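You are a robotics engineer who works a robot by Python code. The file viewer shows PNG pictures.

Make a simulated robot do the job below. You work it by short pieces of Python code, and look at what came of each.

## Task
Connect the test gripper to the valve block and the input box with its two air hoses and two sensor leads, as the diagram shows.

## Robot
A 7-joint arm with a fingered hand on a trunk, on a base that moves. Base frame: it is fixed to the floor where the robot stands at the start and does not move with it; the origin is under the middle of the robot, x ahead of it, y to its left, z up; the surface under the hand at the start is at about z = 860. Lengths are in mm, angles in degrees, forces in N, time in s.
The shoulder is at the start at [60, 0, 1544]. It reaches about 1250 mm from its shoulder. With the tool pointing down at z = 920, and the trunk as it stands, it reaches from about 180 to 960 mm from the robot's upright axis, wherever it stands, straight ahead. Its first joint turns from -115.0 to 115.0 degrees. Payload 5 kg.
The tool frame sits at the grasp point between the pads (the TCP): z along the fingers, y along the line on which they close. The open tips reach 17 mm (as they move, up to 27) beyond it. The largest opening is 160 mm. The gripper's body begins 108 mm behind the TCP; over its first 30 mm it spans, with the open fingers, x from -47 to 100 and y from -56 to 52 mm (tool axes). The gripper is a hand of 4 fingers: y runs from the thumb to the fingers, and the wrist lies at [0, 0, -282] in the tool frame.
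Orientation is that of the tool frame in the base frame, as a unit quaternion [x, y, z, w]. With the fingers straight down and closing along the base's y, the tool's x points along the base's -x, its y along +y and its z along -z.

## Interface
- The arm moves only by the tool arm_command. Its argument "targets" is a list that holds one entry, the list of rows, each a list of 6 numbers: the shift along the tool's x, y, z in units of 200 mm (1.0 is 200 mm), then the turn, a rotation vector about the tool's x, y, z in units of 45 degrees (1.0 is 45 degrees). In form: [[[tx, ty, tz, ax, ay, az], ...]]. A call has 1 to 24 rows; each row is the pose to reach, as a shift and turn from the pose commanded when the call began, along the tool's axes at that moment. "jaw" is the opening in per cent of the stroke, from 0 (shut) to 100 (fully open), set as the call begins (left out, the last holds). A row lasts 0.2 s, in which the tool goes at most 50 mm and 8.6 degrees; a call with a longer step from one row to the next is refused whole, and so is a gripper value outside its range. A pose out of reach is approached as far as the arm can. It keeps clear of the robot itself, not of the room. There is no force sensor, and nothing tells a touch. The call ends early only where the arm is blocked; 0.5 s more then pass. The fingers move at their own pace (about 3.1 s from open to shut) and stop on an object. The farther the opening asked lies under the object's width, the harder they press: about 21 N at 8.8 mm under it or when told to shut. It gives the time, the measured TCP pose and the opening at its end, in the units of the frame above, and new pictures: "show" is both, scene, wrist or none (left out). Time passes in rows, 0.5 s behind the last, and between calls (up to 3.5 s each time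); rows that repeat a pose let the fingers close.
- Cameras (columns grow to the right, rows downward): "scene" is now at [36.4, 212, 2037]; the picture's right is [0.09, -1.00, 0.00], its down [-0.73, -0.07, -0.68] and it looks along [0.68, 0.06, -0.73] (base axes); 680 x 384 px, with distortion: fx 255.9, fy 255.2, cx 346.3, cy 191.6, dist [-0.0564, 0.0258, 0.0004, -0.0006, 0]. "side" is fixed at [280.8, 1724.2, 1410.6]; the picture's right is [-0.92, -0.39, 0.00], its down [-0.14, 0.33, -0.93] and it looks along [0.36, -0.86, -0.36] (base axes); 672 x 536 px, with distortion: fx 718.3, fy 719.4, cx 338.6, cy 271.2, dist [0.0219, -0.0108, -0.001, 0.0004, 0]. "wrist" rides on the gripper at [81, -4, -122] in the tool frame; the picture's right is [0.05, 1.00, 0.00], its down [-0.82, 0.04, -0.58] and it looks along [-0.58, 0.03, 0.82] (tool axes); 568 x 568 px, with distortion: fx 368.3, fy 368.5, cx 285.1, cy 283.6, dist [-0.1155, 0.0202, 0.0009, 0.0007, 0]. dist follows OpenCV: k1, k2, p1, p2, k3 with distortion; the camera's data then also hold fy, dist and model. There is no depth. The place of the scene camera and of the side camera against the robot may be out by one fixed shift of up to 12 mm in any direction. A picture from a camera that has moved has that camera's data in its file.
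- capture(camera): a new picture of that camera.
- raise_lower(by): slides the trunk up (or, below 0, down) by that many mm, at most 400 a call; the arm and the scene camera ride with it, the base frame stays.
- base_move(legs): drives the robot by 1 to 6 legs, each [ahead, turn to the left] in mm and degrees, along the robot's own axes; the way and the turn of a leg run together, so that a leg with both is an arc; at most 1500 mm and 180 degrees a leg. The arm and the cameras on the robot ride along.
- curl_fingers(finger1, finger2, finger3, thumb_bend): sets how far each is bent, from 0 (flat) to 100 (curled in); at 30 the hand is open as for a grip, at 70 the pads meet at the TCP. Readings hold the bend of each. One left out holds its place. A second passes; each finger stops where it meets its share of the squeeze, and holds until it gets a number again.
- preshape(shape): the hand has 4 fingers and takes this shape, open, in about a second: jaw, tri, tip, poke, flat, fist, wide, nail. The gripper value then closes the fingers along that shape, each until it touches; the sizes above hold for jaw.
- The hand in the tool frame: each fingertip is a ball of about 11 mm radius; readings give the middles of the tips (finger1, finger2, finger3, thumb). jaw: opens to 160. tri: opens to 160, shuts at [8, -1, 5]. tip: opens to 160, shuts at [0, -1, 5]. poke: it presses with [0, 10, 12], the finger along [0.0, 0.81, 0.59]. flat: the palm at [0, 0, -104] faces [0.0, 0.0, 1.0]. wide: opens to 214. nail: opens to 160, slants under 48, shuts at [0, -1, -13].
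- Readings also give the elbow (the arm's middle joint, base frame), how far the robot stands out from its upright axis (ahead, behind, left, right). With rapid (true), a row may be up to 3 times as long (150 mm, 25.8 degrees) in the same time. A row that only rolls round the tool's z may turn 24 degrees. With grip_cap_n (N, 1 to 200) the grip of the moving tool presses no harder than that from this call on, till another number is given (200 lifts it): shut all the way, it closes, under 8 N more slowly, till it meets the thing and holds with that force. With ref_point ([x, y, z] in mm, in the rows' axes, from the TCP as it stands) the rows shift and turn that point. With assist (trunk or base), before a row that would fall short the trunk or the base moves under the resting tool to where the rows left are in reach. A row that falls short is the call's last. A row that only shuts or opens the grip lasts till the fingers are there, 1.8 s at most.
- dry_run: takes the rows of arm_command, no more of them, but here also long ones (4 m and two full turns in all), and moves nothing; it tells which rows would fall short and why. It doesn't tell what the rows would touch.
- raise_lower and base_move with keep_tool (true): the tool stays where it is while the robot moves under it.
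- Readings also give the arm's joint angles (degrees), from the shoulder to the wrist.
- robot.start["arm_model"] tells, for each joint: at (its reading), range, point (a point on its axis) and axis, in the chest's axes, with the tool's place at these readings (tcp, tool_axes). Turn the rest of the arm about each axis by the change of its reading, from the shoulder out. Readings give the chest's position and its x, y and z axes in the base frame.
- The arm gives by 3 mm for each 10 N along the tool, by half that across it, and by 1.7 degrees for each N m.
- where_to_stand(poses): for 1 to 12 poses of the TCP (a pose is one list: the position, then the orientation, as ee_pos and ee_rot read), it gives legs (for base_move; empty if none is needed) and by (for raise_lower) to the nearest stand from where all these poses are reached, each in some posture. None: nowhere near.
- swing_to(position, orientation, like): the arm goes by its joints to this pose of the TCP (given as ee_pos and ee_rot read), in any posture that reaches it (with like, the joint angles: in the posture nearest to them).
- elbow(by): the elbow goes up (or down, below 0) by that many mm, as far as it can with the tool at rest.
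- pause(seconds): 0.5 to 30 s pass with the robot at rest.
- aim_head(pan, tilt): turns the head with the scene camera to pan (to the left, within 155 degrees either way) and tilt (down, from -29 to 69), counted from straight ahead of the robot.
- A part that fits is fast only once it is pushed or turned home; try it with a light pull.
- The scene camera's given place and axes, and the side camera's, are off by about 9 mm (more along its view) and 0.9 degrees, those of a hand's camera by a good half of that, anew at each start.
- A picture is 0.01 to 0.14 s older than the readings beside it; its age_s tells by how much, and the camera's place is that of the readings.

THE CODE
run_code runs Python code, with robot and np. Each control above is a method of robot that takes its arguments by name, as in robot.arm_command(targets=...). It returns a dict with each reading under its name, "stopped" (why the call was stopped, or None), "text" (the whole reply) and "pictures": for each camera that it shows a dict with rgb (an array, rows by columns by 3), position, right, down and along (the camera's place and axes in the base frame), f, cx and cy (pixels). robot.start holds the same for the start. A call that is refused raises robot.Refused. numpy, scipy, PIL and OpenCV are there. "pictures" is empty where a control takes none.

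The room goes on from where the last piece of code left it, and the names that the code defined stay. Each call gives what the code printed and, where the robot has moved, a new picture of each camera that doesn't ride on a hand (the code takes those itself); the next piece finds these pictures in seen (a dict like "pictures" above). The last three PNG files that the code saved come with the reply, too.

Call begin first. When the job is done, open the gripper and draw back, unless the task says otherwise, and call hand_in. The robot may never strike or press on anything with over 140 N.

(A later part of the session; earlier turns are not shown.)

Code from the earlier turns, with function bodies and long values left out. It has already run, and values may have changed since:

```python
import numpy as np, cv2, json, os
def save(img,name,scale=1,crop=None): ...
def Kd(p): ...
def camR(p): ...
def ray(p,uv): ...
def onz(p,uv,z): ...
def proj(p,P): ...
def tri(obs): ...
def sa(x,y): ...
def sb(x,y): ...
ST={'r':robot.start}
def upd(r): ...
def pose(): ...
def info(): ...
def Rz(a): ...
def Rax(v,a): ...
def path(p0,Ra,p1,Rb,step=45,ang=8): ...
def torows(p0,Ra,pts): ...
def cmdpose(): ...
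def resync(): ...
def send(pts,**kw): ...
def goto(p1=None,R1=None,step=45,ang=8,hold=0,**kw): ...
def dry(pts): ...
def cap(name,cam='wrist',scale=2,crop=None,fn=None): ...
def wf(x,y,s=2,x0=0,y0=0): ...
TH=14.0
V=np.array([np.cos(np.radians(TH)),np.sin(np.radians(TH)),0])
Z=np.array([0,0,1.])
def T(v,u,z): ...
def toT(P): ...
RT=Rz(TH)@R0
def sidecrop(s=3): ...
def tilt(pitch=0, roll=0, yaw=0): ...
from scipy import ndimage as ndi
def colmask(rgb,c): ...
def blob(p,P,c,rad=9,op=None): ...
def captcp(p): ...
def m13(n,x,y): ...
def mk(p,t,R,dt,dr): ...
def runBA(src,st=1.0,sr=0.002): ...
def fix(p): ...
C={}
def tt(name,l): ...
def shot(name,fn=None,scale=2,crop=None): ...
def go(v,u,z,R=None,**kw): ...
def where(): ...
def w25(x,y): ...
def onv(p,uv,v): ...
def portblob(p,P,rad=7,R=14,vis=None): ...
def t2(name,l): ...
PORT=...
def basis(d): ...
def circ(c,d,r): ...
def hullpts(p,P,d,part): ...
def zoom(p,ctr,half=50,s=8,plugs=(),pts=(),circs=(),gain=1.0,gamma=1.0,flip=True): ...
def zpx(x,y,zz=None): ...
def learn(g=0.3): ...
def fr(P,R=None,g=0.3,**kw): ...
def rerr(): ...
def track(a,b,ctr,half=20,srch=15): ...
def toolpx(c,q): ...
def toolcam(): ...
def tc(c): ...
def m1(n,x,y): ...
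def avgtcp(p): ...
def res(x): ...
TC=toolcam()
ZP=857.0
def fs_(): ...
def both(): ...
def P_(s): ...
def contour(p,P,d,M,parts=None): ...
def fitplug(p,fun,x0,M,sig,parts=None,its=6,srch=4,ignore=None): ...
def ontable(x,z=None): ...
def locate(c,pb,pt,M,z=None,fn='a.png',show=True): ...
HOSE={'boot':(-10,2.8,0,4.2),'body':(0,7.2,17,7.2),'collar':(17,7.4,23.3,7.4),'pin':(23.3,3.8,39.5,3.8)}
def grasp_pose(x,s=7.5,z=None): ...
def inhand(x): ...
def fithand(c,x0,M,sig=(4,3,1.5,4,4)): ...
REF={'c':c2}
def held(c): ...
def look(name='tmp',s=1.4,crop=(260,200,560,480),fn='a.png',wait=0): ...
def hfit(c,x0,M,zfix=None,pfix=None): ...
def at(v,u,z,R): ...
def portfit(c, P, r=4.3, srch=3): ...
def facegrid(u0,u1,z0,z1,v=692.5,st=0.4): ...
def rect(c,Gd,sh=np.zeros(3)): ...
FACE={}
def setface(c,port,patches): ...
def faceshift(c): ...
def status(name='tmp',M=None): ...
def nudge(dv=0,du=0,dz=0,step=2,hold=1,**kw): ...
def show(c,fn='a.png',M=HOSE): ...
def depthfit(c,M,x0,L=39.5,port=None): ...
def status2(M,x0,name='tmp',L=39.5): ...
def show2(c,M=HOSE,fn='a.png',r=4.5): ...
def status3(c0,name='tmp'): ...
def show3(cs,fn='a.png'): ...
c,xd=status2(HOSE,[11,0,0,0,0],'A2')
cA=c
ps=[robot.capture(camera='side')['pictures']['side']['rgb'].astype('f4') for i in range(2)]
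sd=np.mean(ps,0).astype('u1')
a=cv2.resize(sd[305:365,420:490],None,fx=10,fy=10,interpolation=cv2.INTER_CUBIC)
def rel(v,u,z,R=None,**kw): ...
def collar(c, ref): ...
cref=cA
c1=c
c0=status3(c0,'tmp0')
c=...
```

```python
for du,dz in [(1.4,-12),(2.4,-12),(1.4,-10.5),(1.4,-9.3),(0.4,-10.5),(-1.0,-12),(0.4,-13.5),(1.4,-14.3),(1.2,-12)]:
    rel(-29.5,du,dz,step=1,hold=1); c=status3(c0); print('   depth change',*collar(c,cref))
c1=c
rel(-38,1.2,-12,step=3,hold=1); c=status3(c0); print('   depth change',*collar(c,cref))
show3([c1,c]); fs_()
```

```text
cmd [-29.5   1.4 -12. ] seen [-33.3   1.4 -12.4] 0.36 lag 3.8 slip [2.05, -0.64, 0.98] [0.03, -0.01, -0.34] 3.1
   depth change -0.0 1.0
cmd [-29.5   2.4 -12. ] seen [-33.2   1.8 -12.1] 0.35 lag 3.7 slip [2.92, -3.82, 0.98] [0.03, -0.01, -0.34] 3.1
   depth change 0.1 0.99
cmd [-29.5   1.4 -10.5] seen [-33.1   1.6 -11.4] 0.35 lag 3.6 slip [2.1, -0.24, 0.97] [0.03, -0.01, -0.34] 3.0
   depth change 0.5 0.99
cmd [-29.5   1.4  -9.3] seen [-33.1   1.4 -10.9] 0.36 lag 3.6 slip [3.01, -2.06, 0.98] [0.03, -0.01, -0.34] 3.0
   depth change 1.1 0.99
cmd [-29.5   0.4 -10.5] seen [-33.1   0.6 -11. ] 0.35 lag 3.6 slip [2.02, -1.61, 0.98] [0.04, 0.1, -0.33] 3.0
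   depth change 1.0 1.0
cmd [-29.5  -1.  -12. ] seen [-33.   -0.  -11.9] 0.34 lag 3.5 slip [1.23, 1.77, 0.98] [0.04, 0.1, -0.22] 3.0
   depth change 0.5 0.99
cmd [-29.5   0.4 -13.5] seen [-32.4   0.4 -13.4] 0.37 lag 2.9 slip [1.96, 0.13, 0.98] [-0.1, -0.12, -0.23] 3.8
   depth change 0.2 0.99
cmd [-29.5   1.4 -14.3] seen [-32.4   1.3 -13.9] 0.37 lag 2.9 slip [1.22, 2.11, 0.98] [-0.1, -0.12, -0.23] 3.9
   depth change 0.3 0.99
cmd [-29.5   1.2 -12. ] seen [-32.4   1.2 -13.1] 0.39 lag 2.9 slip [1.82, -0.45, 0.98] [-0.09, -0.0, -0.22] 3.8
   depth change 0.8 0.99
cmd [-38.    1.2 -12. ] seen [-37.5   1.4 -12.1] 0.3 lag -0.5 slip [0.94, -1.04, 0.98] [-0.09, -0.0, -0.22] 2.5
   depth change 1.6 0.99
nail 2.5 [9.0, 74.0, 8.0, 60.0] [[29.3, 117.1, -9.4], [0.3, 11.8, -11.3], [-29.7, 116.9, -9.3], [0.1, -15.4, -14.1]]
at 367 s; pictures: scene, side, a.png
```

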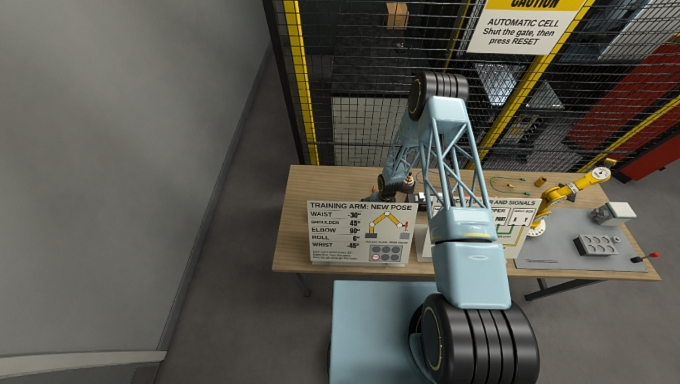

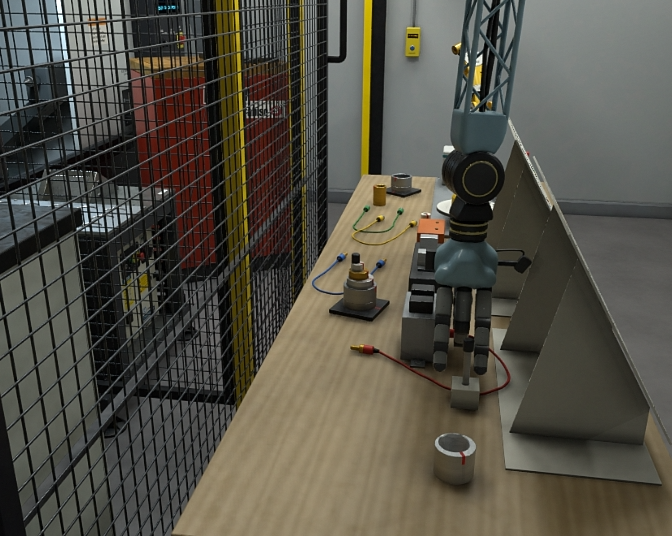

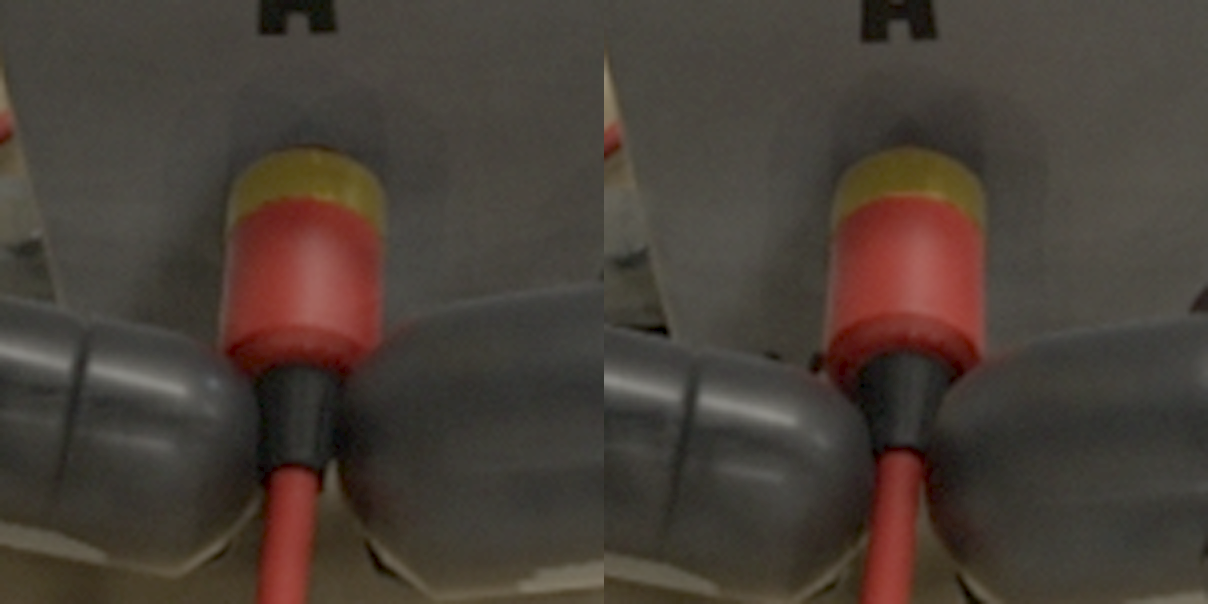

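```python
def wiggle(v0,v1,u,z,amp=1.0,turns=2,n=6):
    pts=[];R=cmdpose()[1];N=turns*n
    for i in range(N):
        a=2*np.pi*i/n; k=amp*(1 if i<N-n//2 else .5)
        pts.append((FACE['port']+T(v0+(v1-v0)*(i+1)/N,u+k*np.cos(a),z+1.3*k*np.sin(a)),R))
    pts+=[(FACE['port']+T(v1,u,z),R)]*2
    return send(pts)
rel(-30,1.0,-11.5,step=2); v=-30
for i in range(5):
    tgt=min(v+2.0,(c['seen'][0] if i else -32.4)+5.5)
    wiggle(v,tgt,1.0,-11.5); v=tgt; c=status3(c0); print('   depth change',*collar(c,cref))
c1=c; show3([c1]); fs_()
```

```text
cmd [-28.    1.  -11.5] seen [-31.7   1.2 -12.5] 0.36 lag 3.7 slip [0.84, 0.42, 0.98] [0.03, -0.02, -0.11] 3.4
   depth change 2.6 0.99
cmd [-26.2   1.  -11.5] seen [-30.2   1.6 -12. ] 0.39 lag 4.0 slip [-0.33, -0.27, 0.98] [0.03, -0.02, -0.11] 4.0
   depth change 3.9 0.98
cmd [-24.7   1.  -11.5] seen [-28.9   1.2 -12.6] 0.38 lag 4.1 slip [0.99, 0.85, 0.97] [0.04, 0.09, -0.11] 4.0
   depth change 4.6 0.99
cmd [-23.4   1.  -11.5] seen [-28.6   1.1 -12.5] 0.39 lag 5.3 slip [1.17, 1.39, 0.97] [0.04, 0.09, -0.11] 4.1
   depth change 4.5 0.99
cmd [-23.1   1.  -11.5] seen [-28.4   1.3 -12. ] 0.38 lag 5.3 slip [0.86, -2.16, 0.97] [-0.07, 0.11, -0.22] 3.6
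   depth change 4.6 0.98
nail 3.6 [7.0, 73.0, 8.0, 59.0] [[30.1, 117.1, -7.9], [-0.6, 11.5, -10.8], [-30.5, 116.6, -9.8], [0.1, -16.8, -13.4]]
at 383 s; pictures: scene, side, a.png
```

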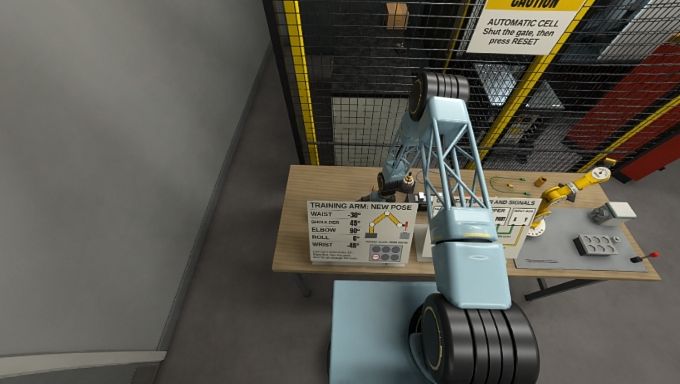

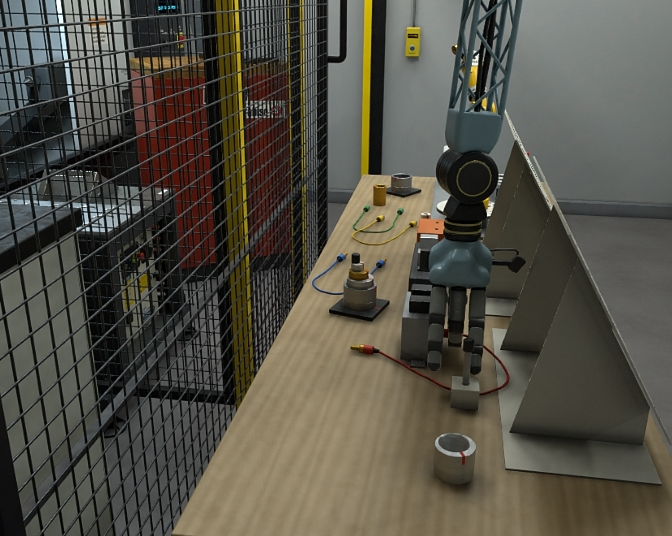

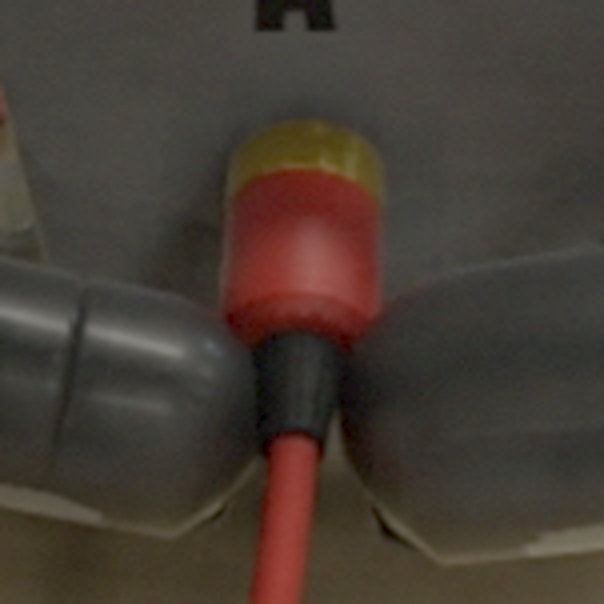

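```python
rel(-30,1.0,-12,step=3); goto(jaw=15,hold=7); fs_()
rel(-34,1.0,-12,step=3,hold=1); c=status3(c0,'A4'); print('   depth change',*collar(c,cref)); cA=c
nudge(0,0,60,step=8); nudge(25,-60,60,step=10)
def sidezoom(P,half=(35,30),s=10,g=.6):
    p=robot.capture(camera='side')['pictures']['side']; x,y=proj(p,P)[0].astype(int)
    a=cv2.resize(p['rgb'][y-half[1]:y+half[1],x-half[0]:x+half[0]],None,fx=s,fy=s,interpolation=cv2.INTER_CUBIC); return np.clip(255*(a/255.)**g,0,255).astype('u1')
save(np.hstack([zoom(cA,proj(cA,cA['port']-V*17)[0],62,4.8,gamma=.55)[:600],sidezoom(PORT['A']-V*20)]),'a.png')
```

```text
nail 24.5 [2.0, 70.0, 1.0, 54.0] [[30.0, 122.6, -12.1], [-0.5, 22.6, -11.6], [-29.9, 125.4, -15.5], [0.5, -24.6, -14.1]]
cmd [-34.   1. -12.] seen [-33.    1.7 -12.8] 0.41 lag -1.0 slip [1.22, -3.5, 0.96] [-0.09, -0.0, -0.22] 24.5
   depth change 4.7 0.98
at 392 s; pictures: scene, side, a.png
```

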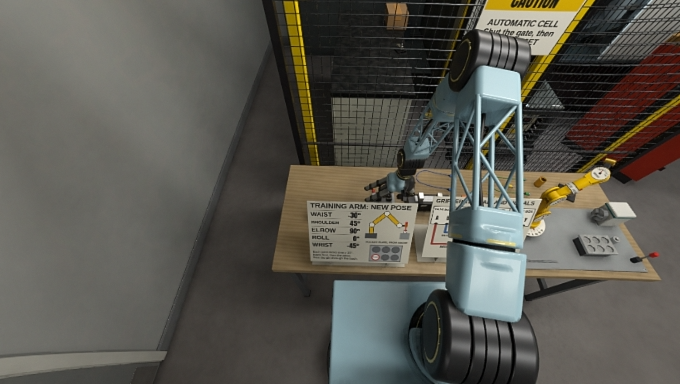

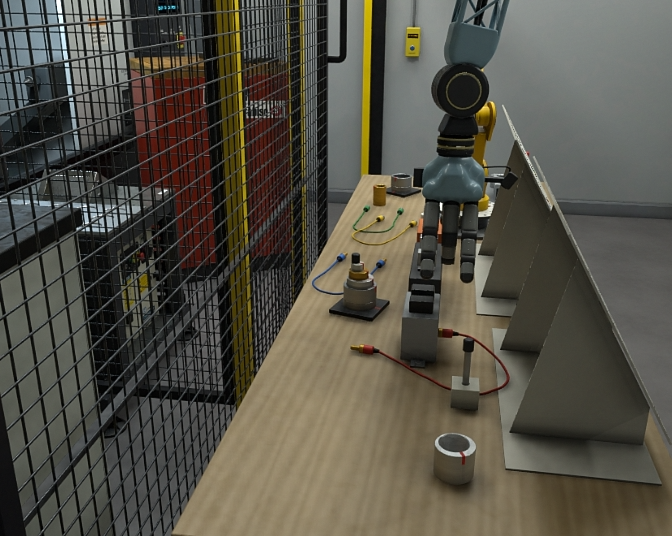

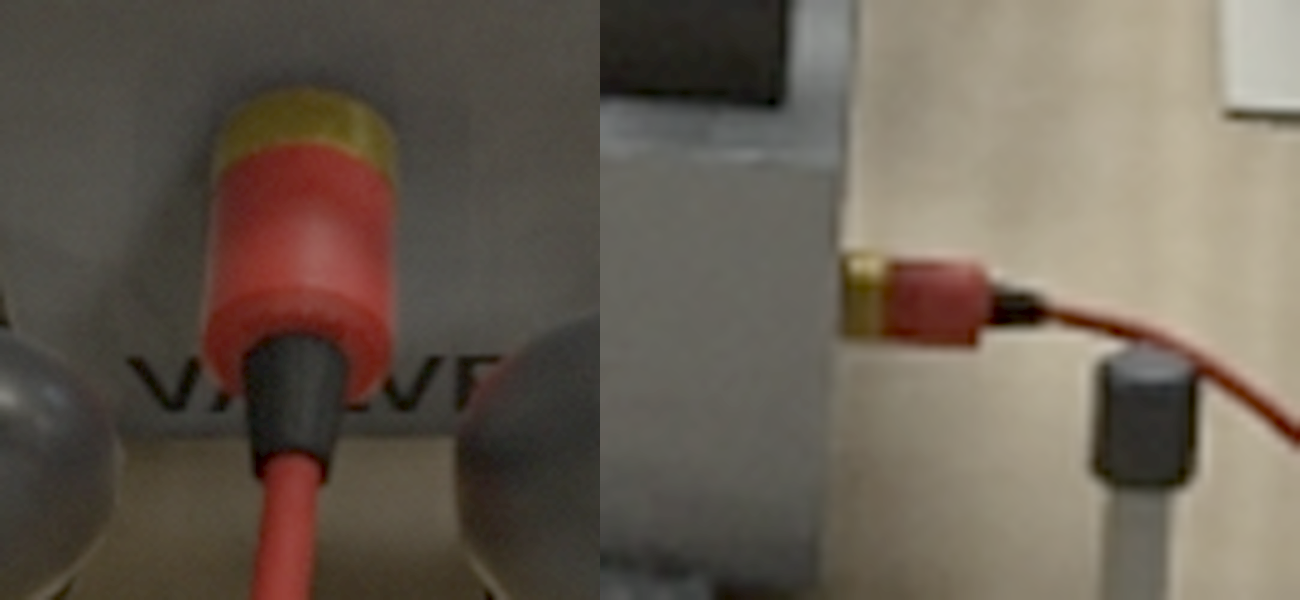

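```python
def drive(v,u):
    tgt=T(v,u,0); cur=np.array(ST['r']['robot x, y, heading']); d=tgt[:2]-cur[:2]; h=np.degrees(np.arctan2(d[1],d[0]))
    r=upd(robot.base_move(legs=[[0,float(h-cur[2])],[float(np.linalg.norm(d)),0],[0,float(TH-h)]])); resync()
    print('base',toT(list(r['robot x, y, heading'][:2])+[0]),r['robot x, y, heading'][2])
fr(T(740,450,1050),RT,step=20); fr(T(740,450,1350),RT); fr(T(540,450,1360),RT)
drive(60,200)
fr(T(800,150,1330),RT,g=.6); fr(T(880,110,1050),tilt(0,0,-50),g=.5); fr(T(905,100,940),tilt(0,0,-100),step=25,jaw=16,g=.4); where()
c=shot('b0','a.png',1.6)
```

```text
base [ 64. 196.   0.] 14.2
T [904.5 100.8 940.4] err [-0.3  0.5  0.2] J [0.5, 80.2, -11.5, 67.0, 20.4, 35.0, -9.5] elbowT [ 621.1  181.4 1576.7] w 25.2 t 413.0
at 413 s; pictures: scene, side, a.png
```

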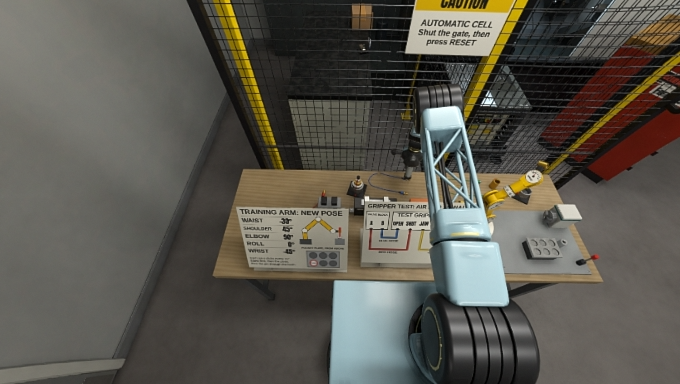

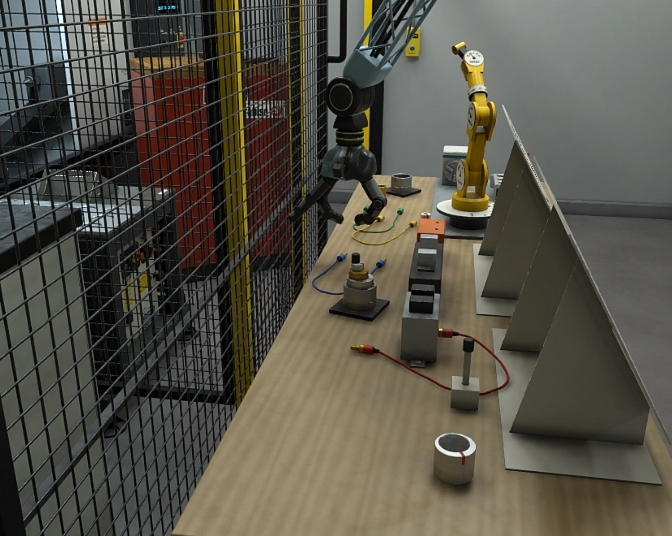

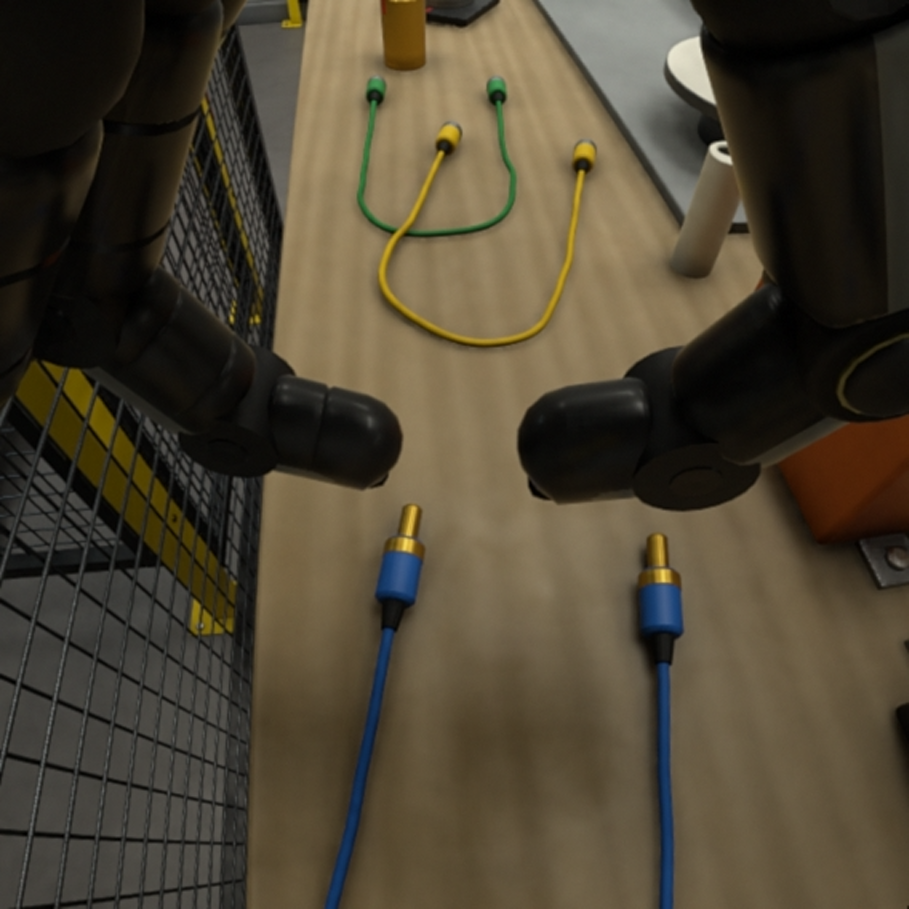

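```python
# rail line seen from several heights: intersect the view planes
A_=[];b__=[]
for n,q in [('p1',w25(700,250)),('r0',w25(700,423)),('w0',m1('w0',290,172)),('w3',m1('w3',290,604)),('v0',m13('v0',381,295)),('v1',m13('v1',1130,195))]:
    o,dv=ray(C[n],q); o=toT(o); dv=toT(dv); nn=np.array([dv[2],-dv[0]]); nn/=np.linalg.norm(nn); A_.append(nn); b__.append(nn@o[[0,2]])
sol=np.linalg.lstsq(np.array(A_),np.array(b__),rcond=None)[0]; print('rail v,z',sol,np.array(A_)@sol-b__)
c=C['b0']; print('post foot',toT(onz(c,wf(212,632,1.6),0)))
x=locate(c,wf(394,601,1.6),wf(412,510,1.6),HOSE)
```

```text
rail v,z [1209.9  785. ] [ 3.5 -0.1 -6.6 -2.8  7.4 -1.3]
post foot [1304.5 -209.     0. ]
plug v,u,yaw [ 926.   100.2 -104.6] (97, 0.03, 0.22)
at 413 s; pictures: a.png
```

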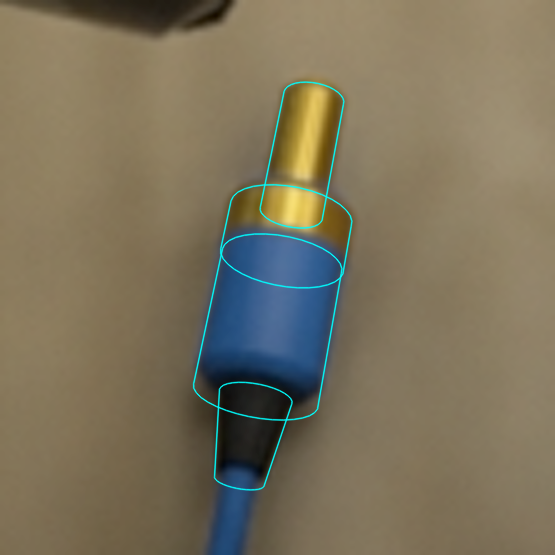

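```python
def refine_table(c,x,M,z=None):
    z=ZP if z is None else z
    return fitplug(c,lambda x:ontable(x,z),x,M,[10,10,20])
def pick(x,M,s=6.0,zc=848.0,z=None,lift=35,jaw=3):
    G,Rg=grasp_pose(x,s,z)
    fr(G+Z*895,Rg,step=12,ang=4); fr(G+Z*866,Rg,step=6)
    c=shot('pk0'); x2,e=refine_table(c,x,M,z); print('refit',x2,e)
    G2,Rg=grasp_pose(x2,s,z); corr=cmdpose()[0]-c['t']; corr[2]=0; G2=G2+corr; print('shift',toT(G2-G))
    goto(G2+Z*856,Rg,step=4); goto(G2+Z*zc,Rg,step=2,hold=1); c0=shot('pk1'); where()
    goto(jaw=jaw,grip_cap_n=5,hold=7); fs_()
    goto(G2+Z*(zc+4),Rg,step=2); goto(jaw=jaw,grip_cap_n=200,hold=4)
    goto(G2+Z*(zc+lift),Rg,step=7,hold=1); fs_()
    upd(robot.curl_fingers(finger1=0,finger3=0)); upd(robot.pause(seconds=1.5)); fs_()
    c1=shot('pk2'); REF['c']=c1
    xh,e=hfit(c1,[s,-1.5,-7,2,0],M,zfix=-7,pfix=2); print('in hand',xh,e)
    q=tc(c1); ct=proj(TC,[-5,0,-7])[0]
    save(np.hstack([zoom(c0,ct,80,3,gamma=.7),zoom(c1,ct,80,3,gamma=.7),zoom(q,ct,80,3,plugs=[(*inhand(xh),M)],gamma=.7)]),'a.png')
    return xh
xh=pick(x,HOSE)
```

```text
refit [ 925.9  100.9 -104.7] (143, -0.01, 0.25)
shift [-0.2  0.4  0. ]
T [923.7  93.9 848.3] err [-1.  -0.8  0.3] J [1.3, 92.7, -12.9, 51.4, 21.1, 37.6, -3.2] elbowT [ 621.2  173.1 1469.2] w 25.2 t 418.7
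nail 8.7 [21.0, 73.0, 22.0, 57.0] [[29.4, 102.4, 0.8], [-1.0, 13.2, -11.8], [-29.9, 101.4, 1.8], [-0.3, -18.6, -14.3]]
nail 7.9 [27.0, 73.0, 26.0, 57.0] [[30.4, 95.7, 3.7], [-1.0, 13.2, -11.8], [-30.4, 94.7, 4.3], [-0.3, -18.6, -14.3]]
fingers 130.2 [3.0, 73.0, 5.0, 57.0] [[30.3, 121.9, -13.0], [-1.0, 13.2, -11.8], [-30.2, 119.5, -9.9], [-0.3, -18.6, -14.3]]
in hand [ 5.3 -2.3 -7.   2.   0.3] (117, -0.19, 0.23)
at 427 s; pictures: scene, side, a.png
```

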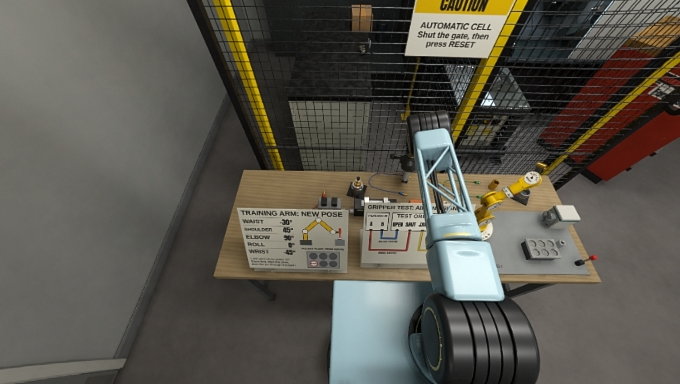

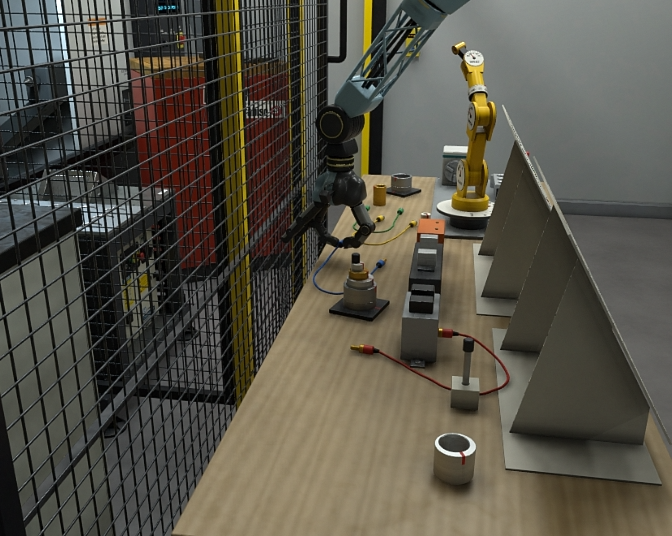

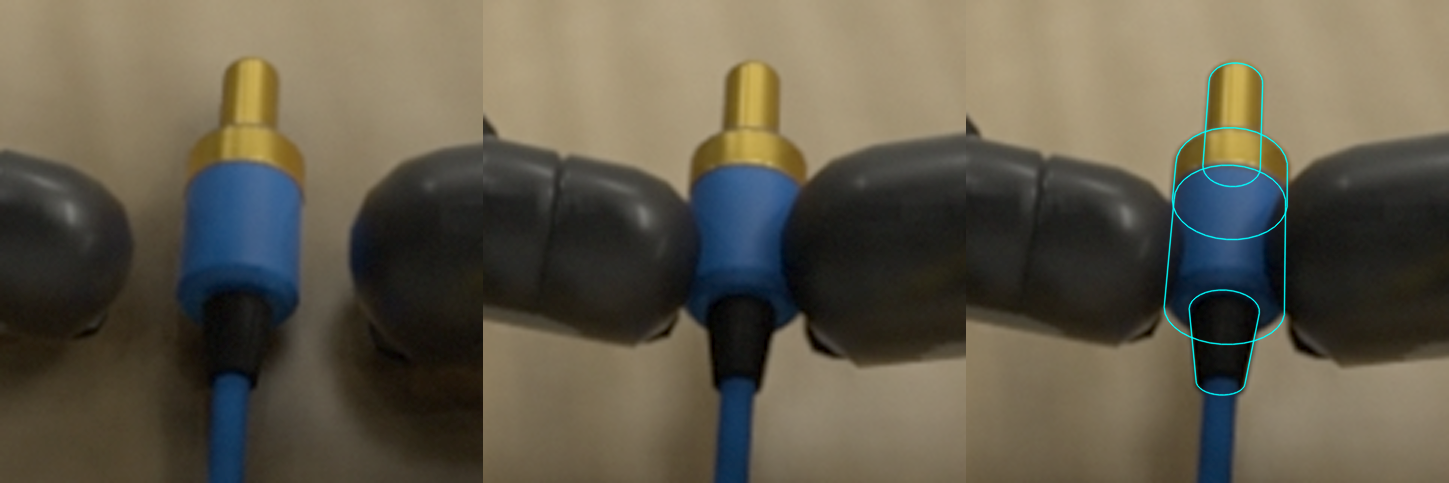

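```python
fr(T(915,100,980),tilt(0,0,-95),step=10,ang=3)
fr(T(890,120,1070),tilt(0,0,-45),step=8,ang=3)
fr(T(850,130,1090),RT,step=8,ang=3)
c=look(wait=2,crop=(280,130,520,370))
```

```text
held [0.05, -4.16, 0.84]
T [ 850.4  130.5 1089.8] err [ 0.3  0.3 -0.2] J [10.5, 61.5, 7.5, 88.2, -12.8, 31.0, -85.6] elbowT [ 574.6  118.  1745. ] w 130.1 t 438.8
at 439 s; pictures: scene, side, a.png
```

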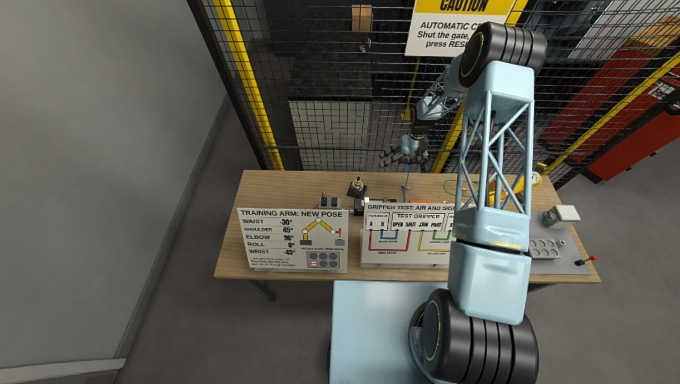

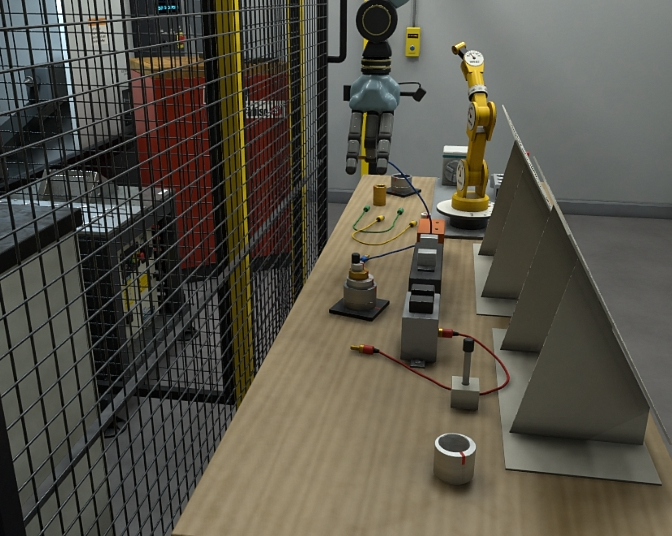

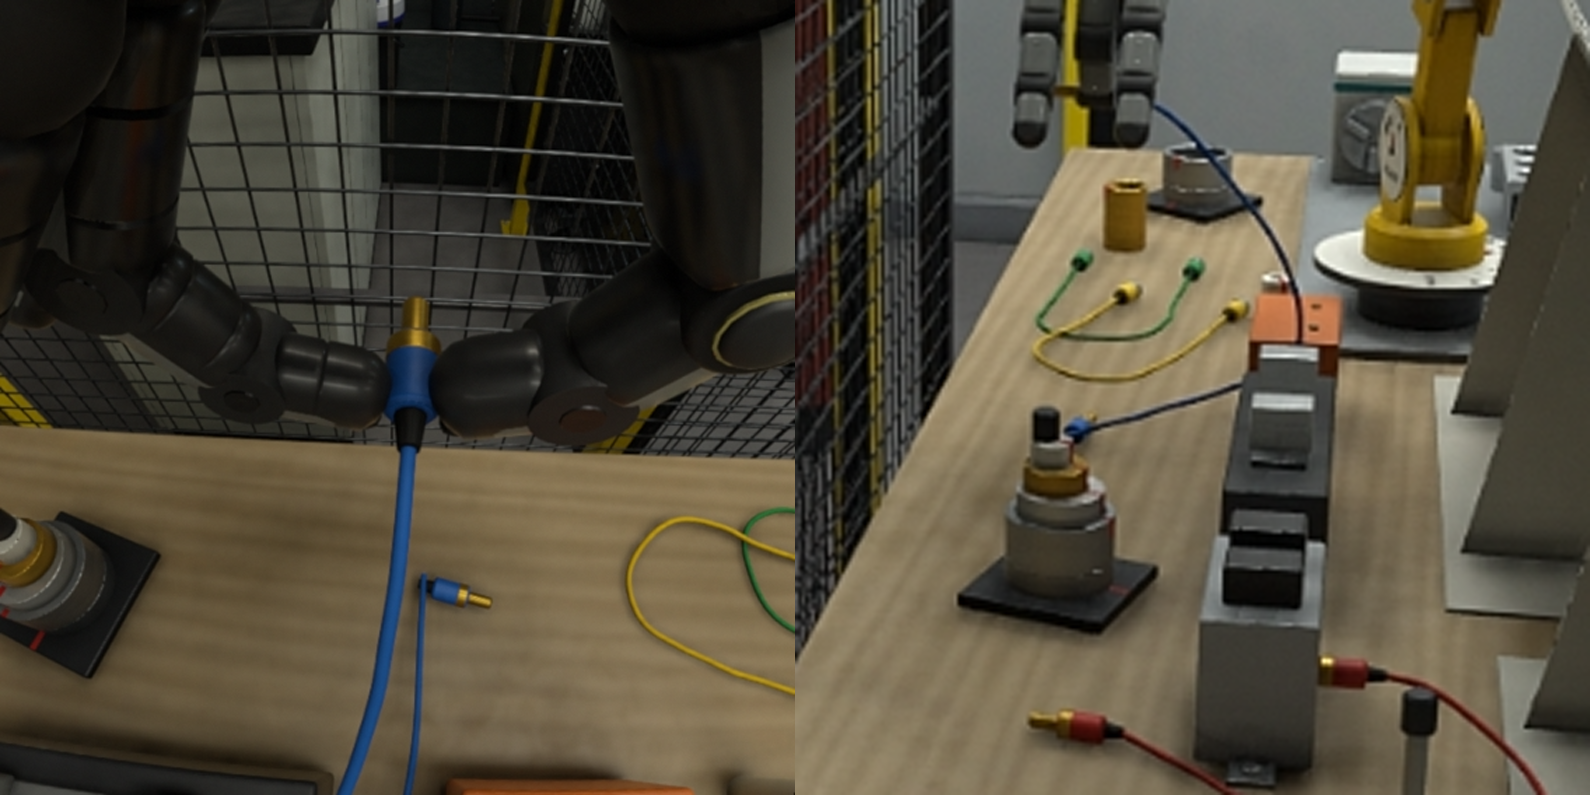

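```python
upd(robot.pause(seconds=3)); c=shot('tmp')
xh2,e=hfit(c,xh,HOSE,zfix=-7); print(xh2,e)
ct=proj(TC,[-5,0,-7])[0]
save(np.hstack([zoom(REF['c'],ct,80,3,gamma=.7),zoom(c,ct,80,3,gamma=.7),zoom(c,wf(440,595,1.4),48,5,gamma=.8)[:483]]),'a.png')
```

```text
[ 5.8 -2.4 -7.   0.4  0.3] (117, 0.0, 0.24)
at 443 s; pictures: scene, side, a.png
```

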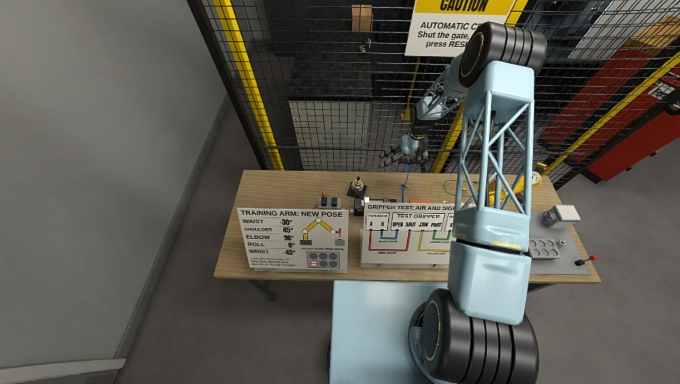

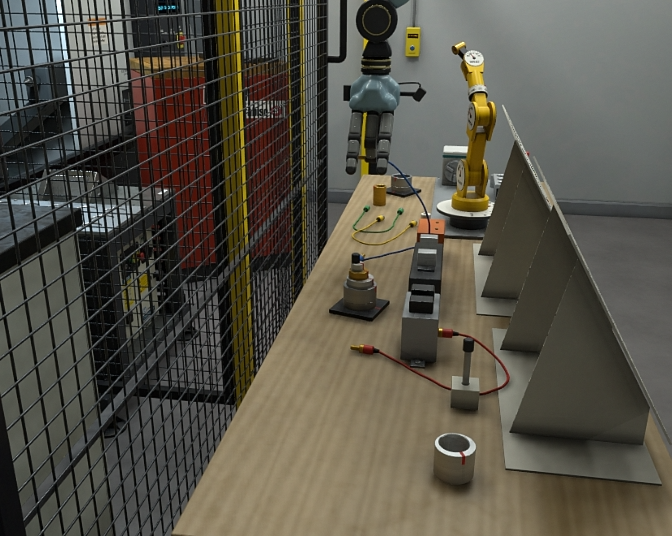

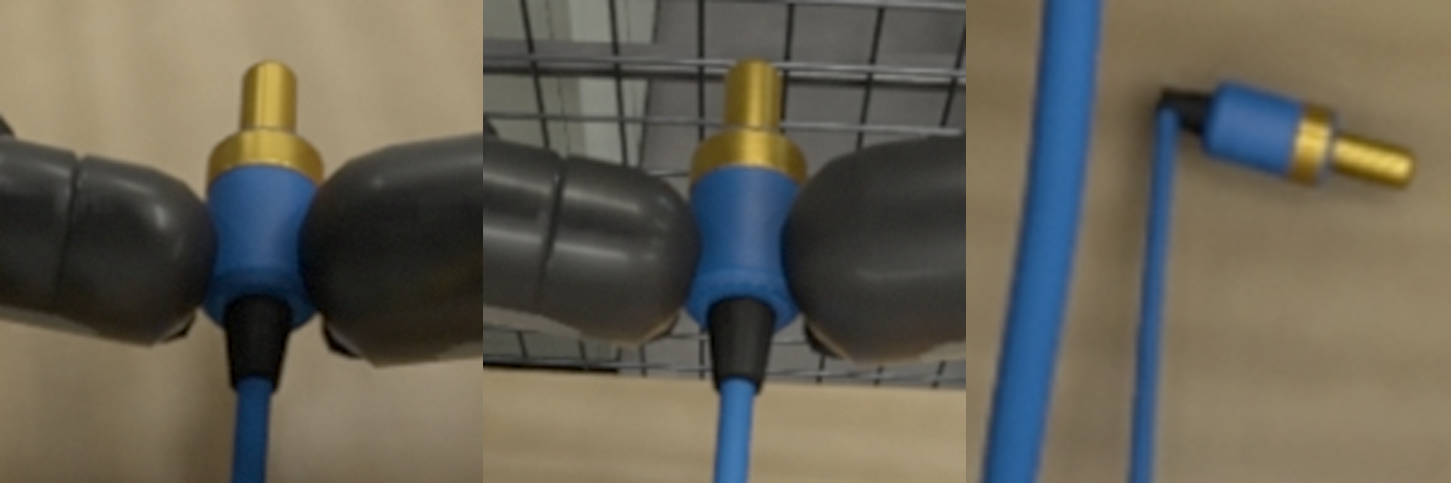

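```python
xh=xh2; REF['c']=c
fr(T(770,130,1025),RT,step=8)
fr(T(700,135,985),tilt(12),step=7,ang=2)
fr(T(655,150,955),tilt(18),step=7,ang=2)
fr(T(652,230,955),tilt(18),step=7)
c=look(wait=1,crop=(330,130,570,370),s=1.3)
```

```text
held [0.48, -0.03, 0.94]
T [652.1 230.2 954.4] err [ 0.1  0.  -0.4] J [2.0, 71.3, 6.1, 97.9, -11.2, 29.5, -78.5] elbowT [ 608.9  184.6 1661.2] w 130.1 t 455.3
at 455 s; pictures: scene, side, a.png
```

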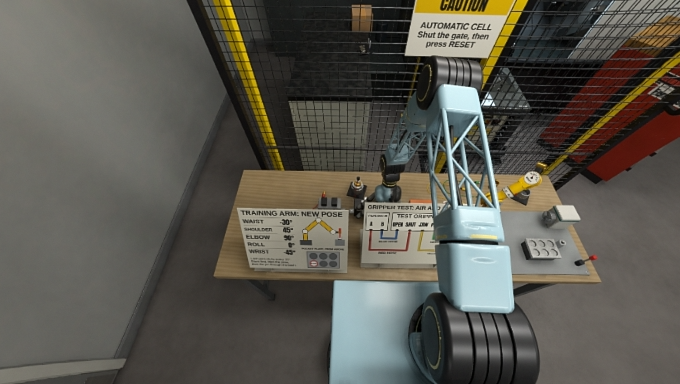

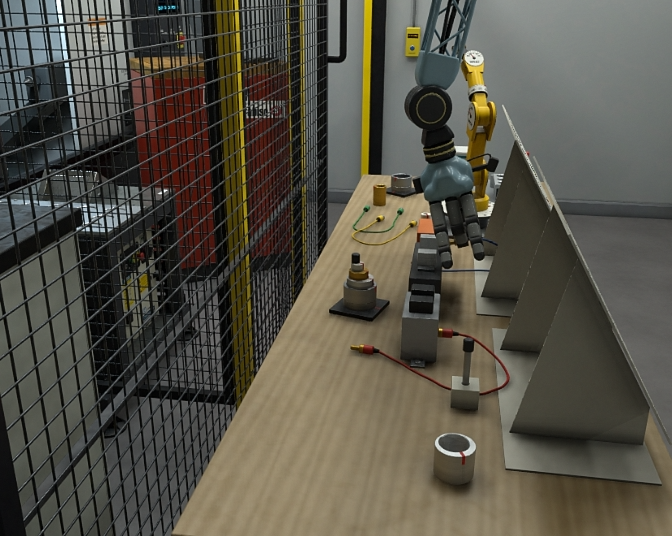

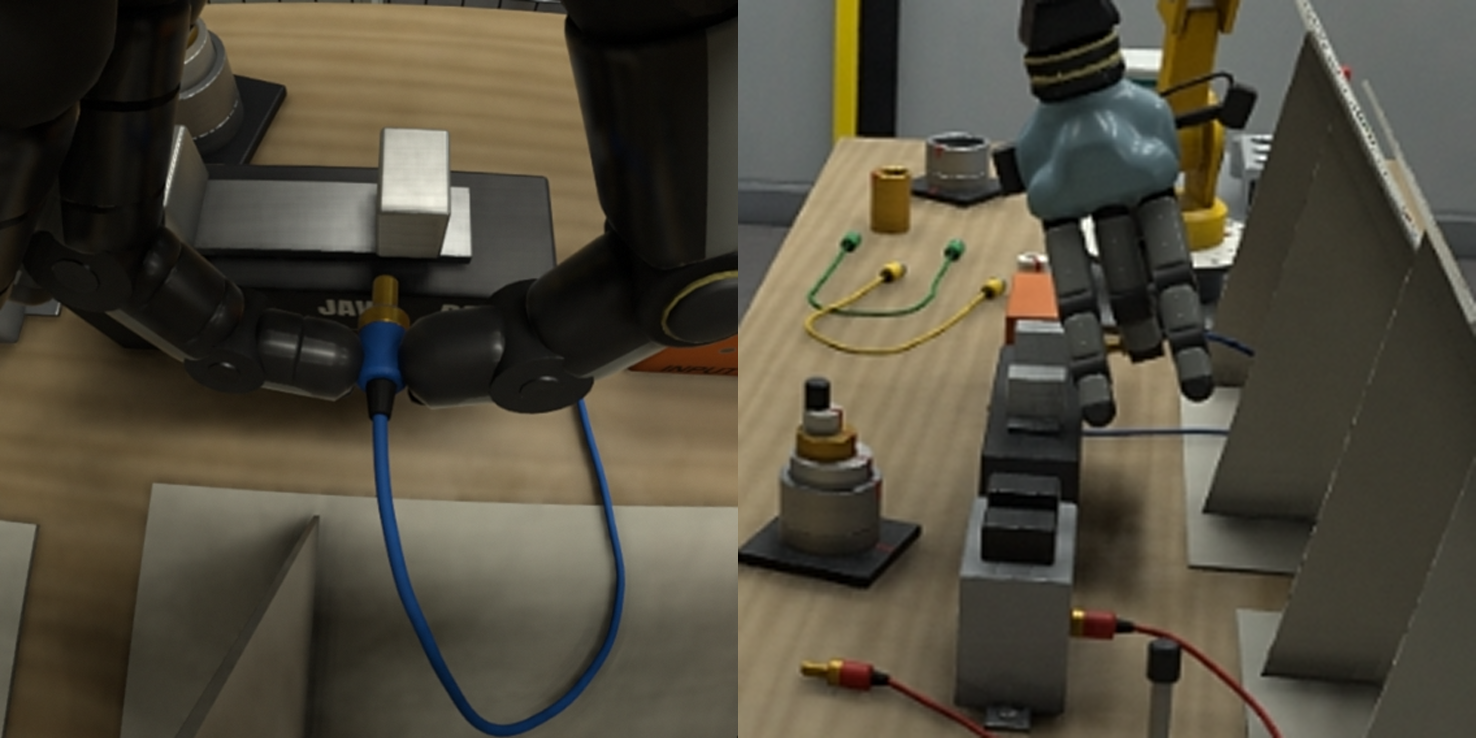

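```python
fr(T(670,135,975),tilt(18),step=8)
fr(T(720,130,1060),tilt(8),step=8,ang=2)
fr(T(760,130,1200),RT,step=8,ang=2)
fr(T(800,120,1290),RT,step=8)
fr(T(860,60,1290),tilt(0,0,-60),step=6,ang=2)
c=look(wait=3,crop=(280,30,520,330),s=1.2)
```

```text
held [1.33, -6.64, 0.8]
T [ 859.5   59.5 1289.8] err [-0.3 -0.3 -0.1] J [8.0, 45.9, -3.9, 88.2, 3.9, 45.9, -43.4] elbowT [ 506.3  140.8 1856.1] w 129.5 t 479.0
at 479 s; pictures: scene, side, a.png
```

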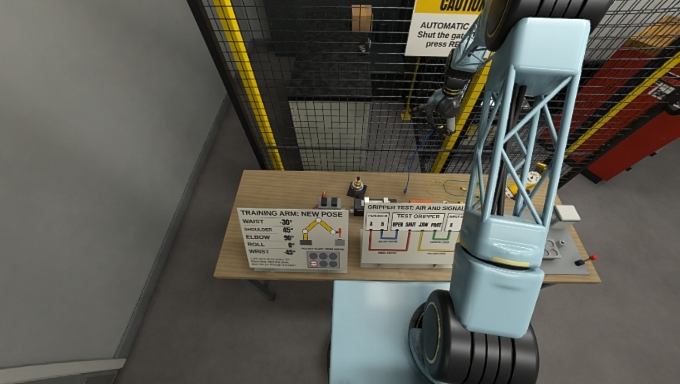

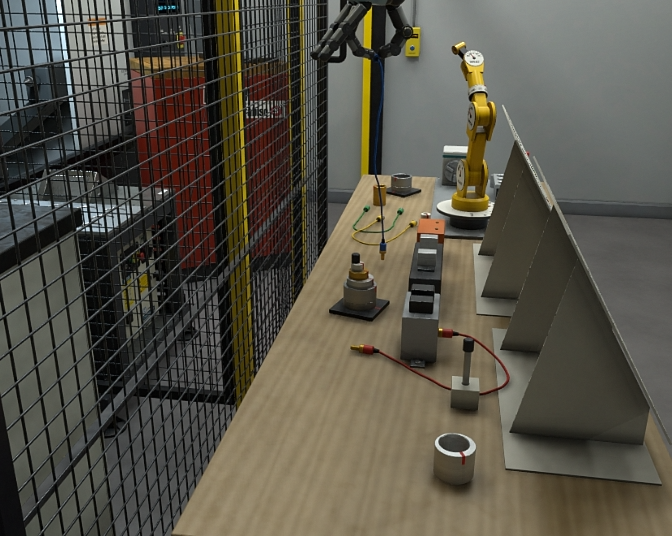

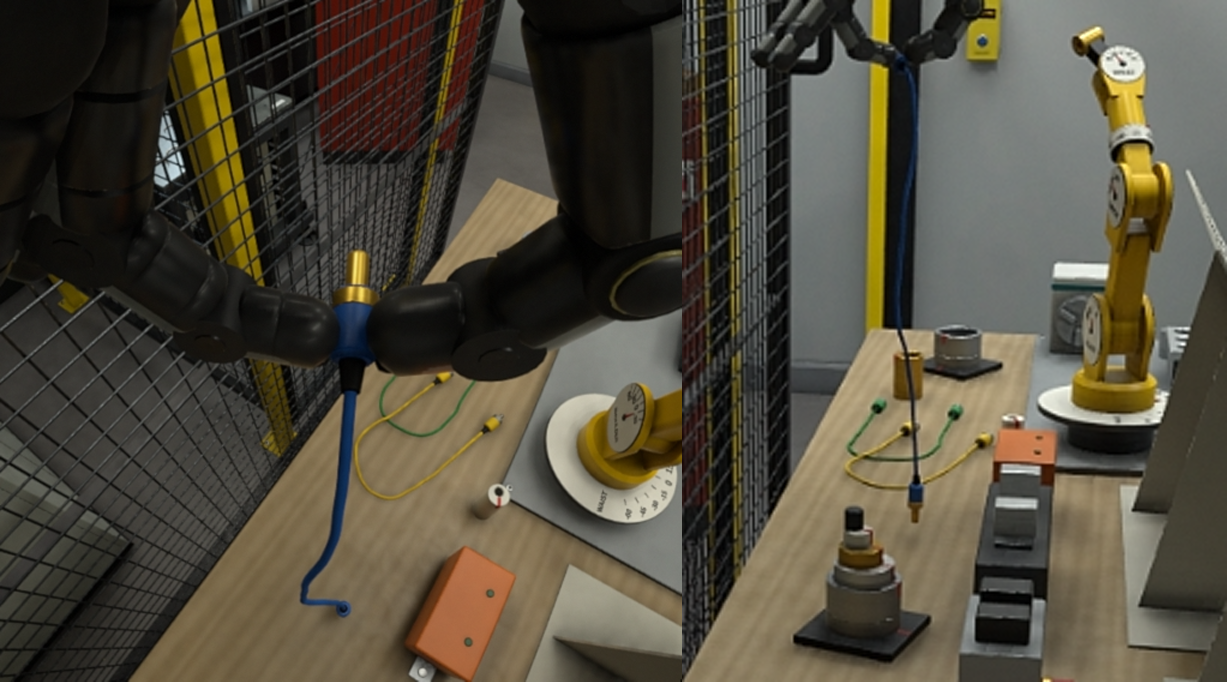

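```python
R9=tilt(0,0,-90)
fr(T(852,-25,1285),R9,step=6,ang=2); upd(robot.pause(seconds=2))
fr(T(852,-15,1265),R9,step=4)
fr(T(852,35,1215),R9,step=5)
fr(T(862,130,1100),R9,step=8)
fr(T(895,150,990),R9,step=8)
fr(T(925,130,900),R9,step=7)
c=look(wait=1,crop=(280,130,520,370),s=1.2)
```

```text
held [0.65, -4.78, 0.8]
T [925.  131.2 900. ] err [-0.   0.9 -0.1] J [0.0, 87.1, -9.4, 57.7, 15.7, 36.1, -13.1] elbowT [ 622.3  191.5 1527.5] w 129.5 t 502.2
at 502 s; pictures: scene, side, a.png
```

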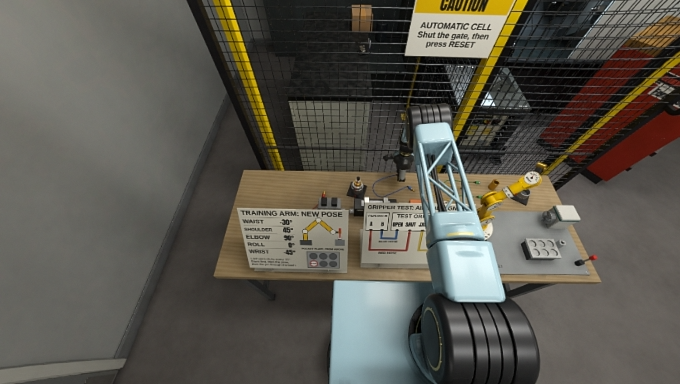

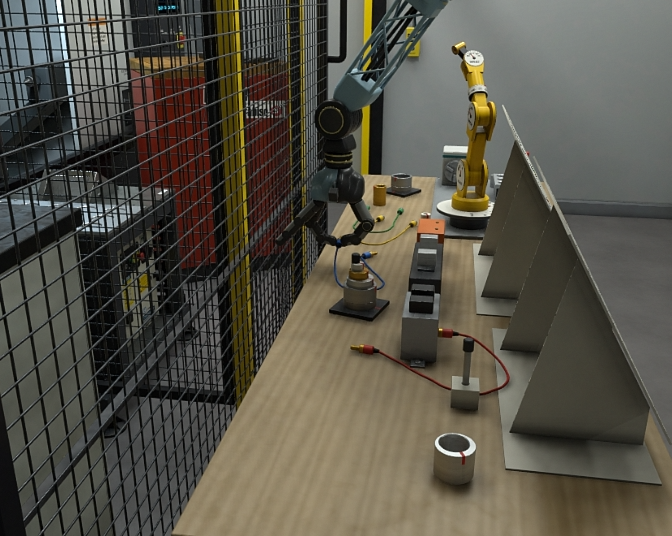

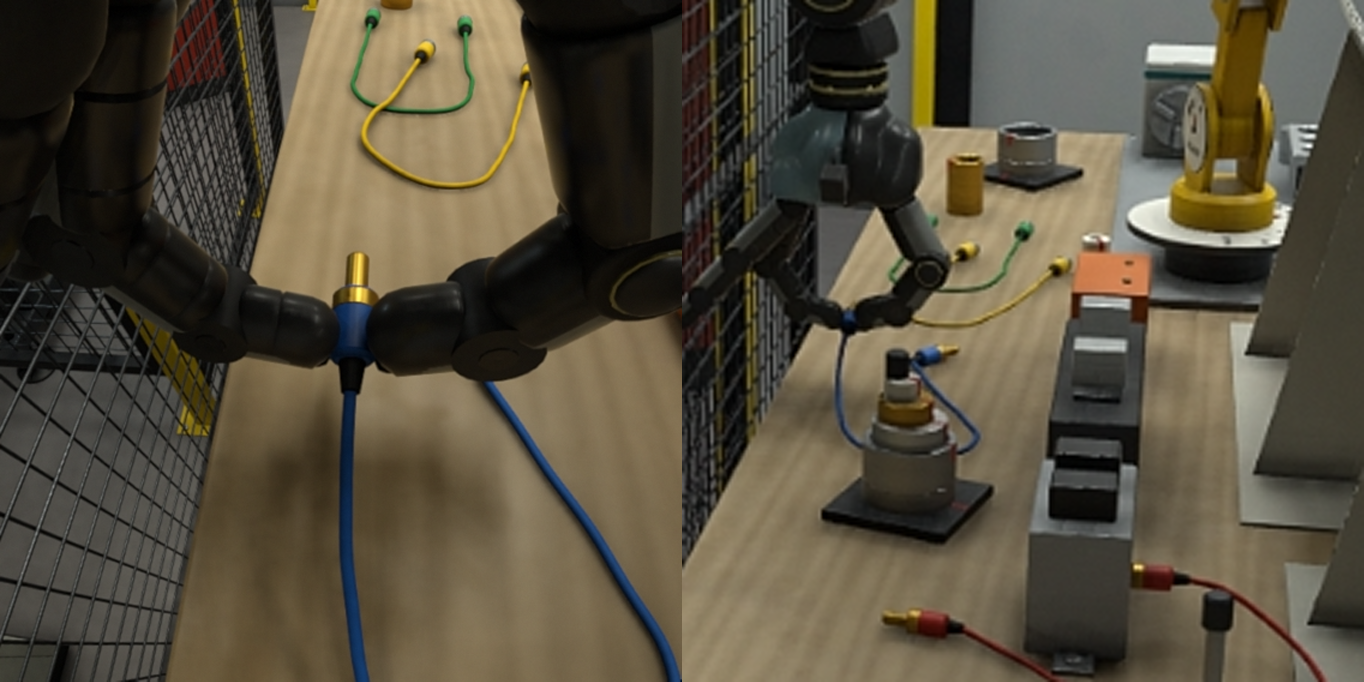

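```python
fr(T(925,135,852),R9,step=5); goto(jaw=16,hold=7); fr(T(925,135,900),R9,step=10)
fr(T(890,95,950),tilt(0,0,-120),step=15); upd(robot.pause(seconds=1.5)); c=shot('b3','a.png',1.5); where()
```

```text
T [890.4  94.7 949.7] err [ 0.3 -0.2 -0.2] J [-0.3, 79.4, -13.3, 70.0, 24.1, 33.5, 7.3] elbowT [ 623.   190.  1594.3] w 26.1 t 512.0
at 512 s; pictures: scene, side, a.png
```

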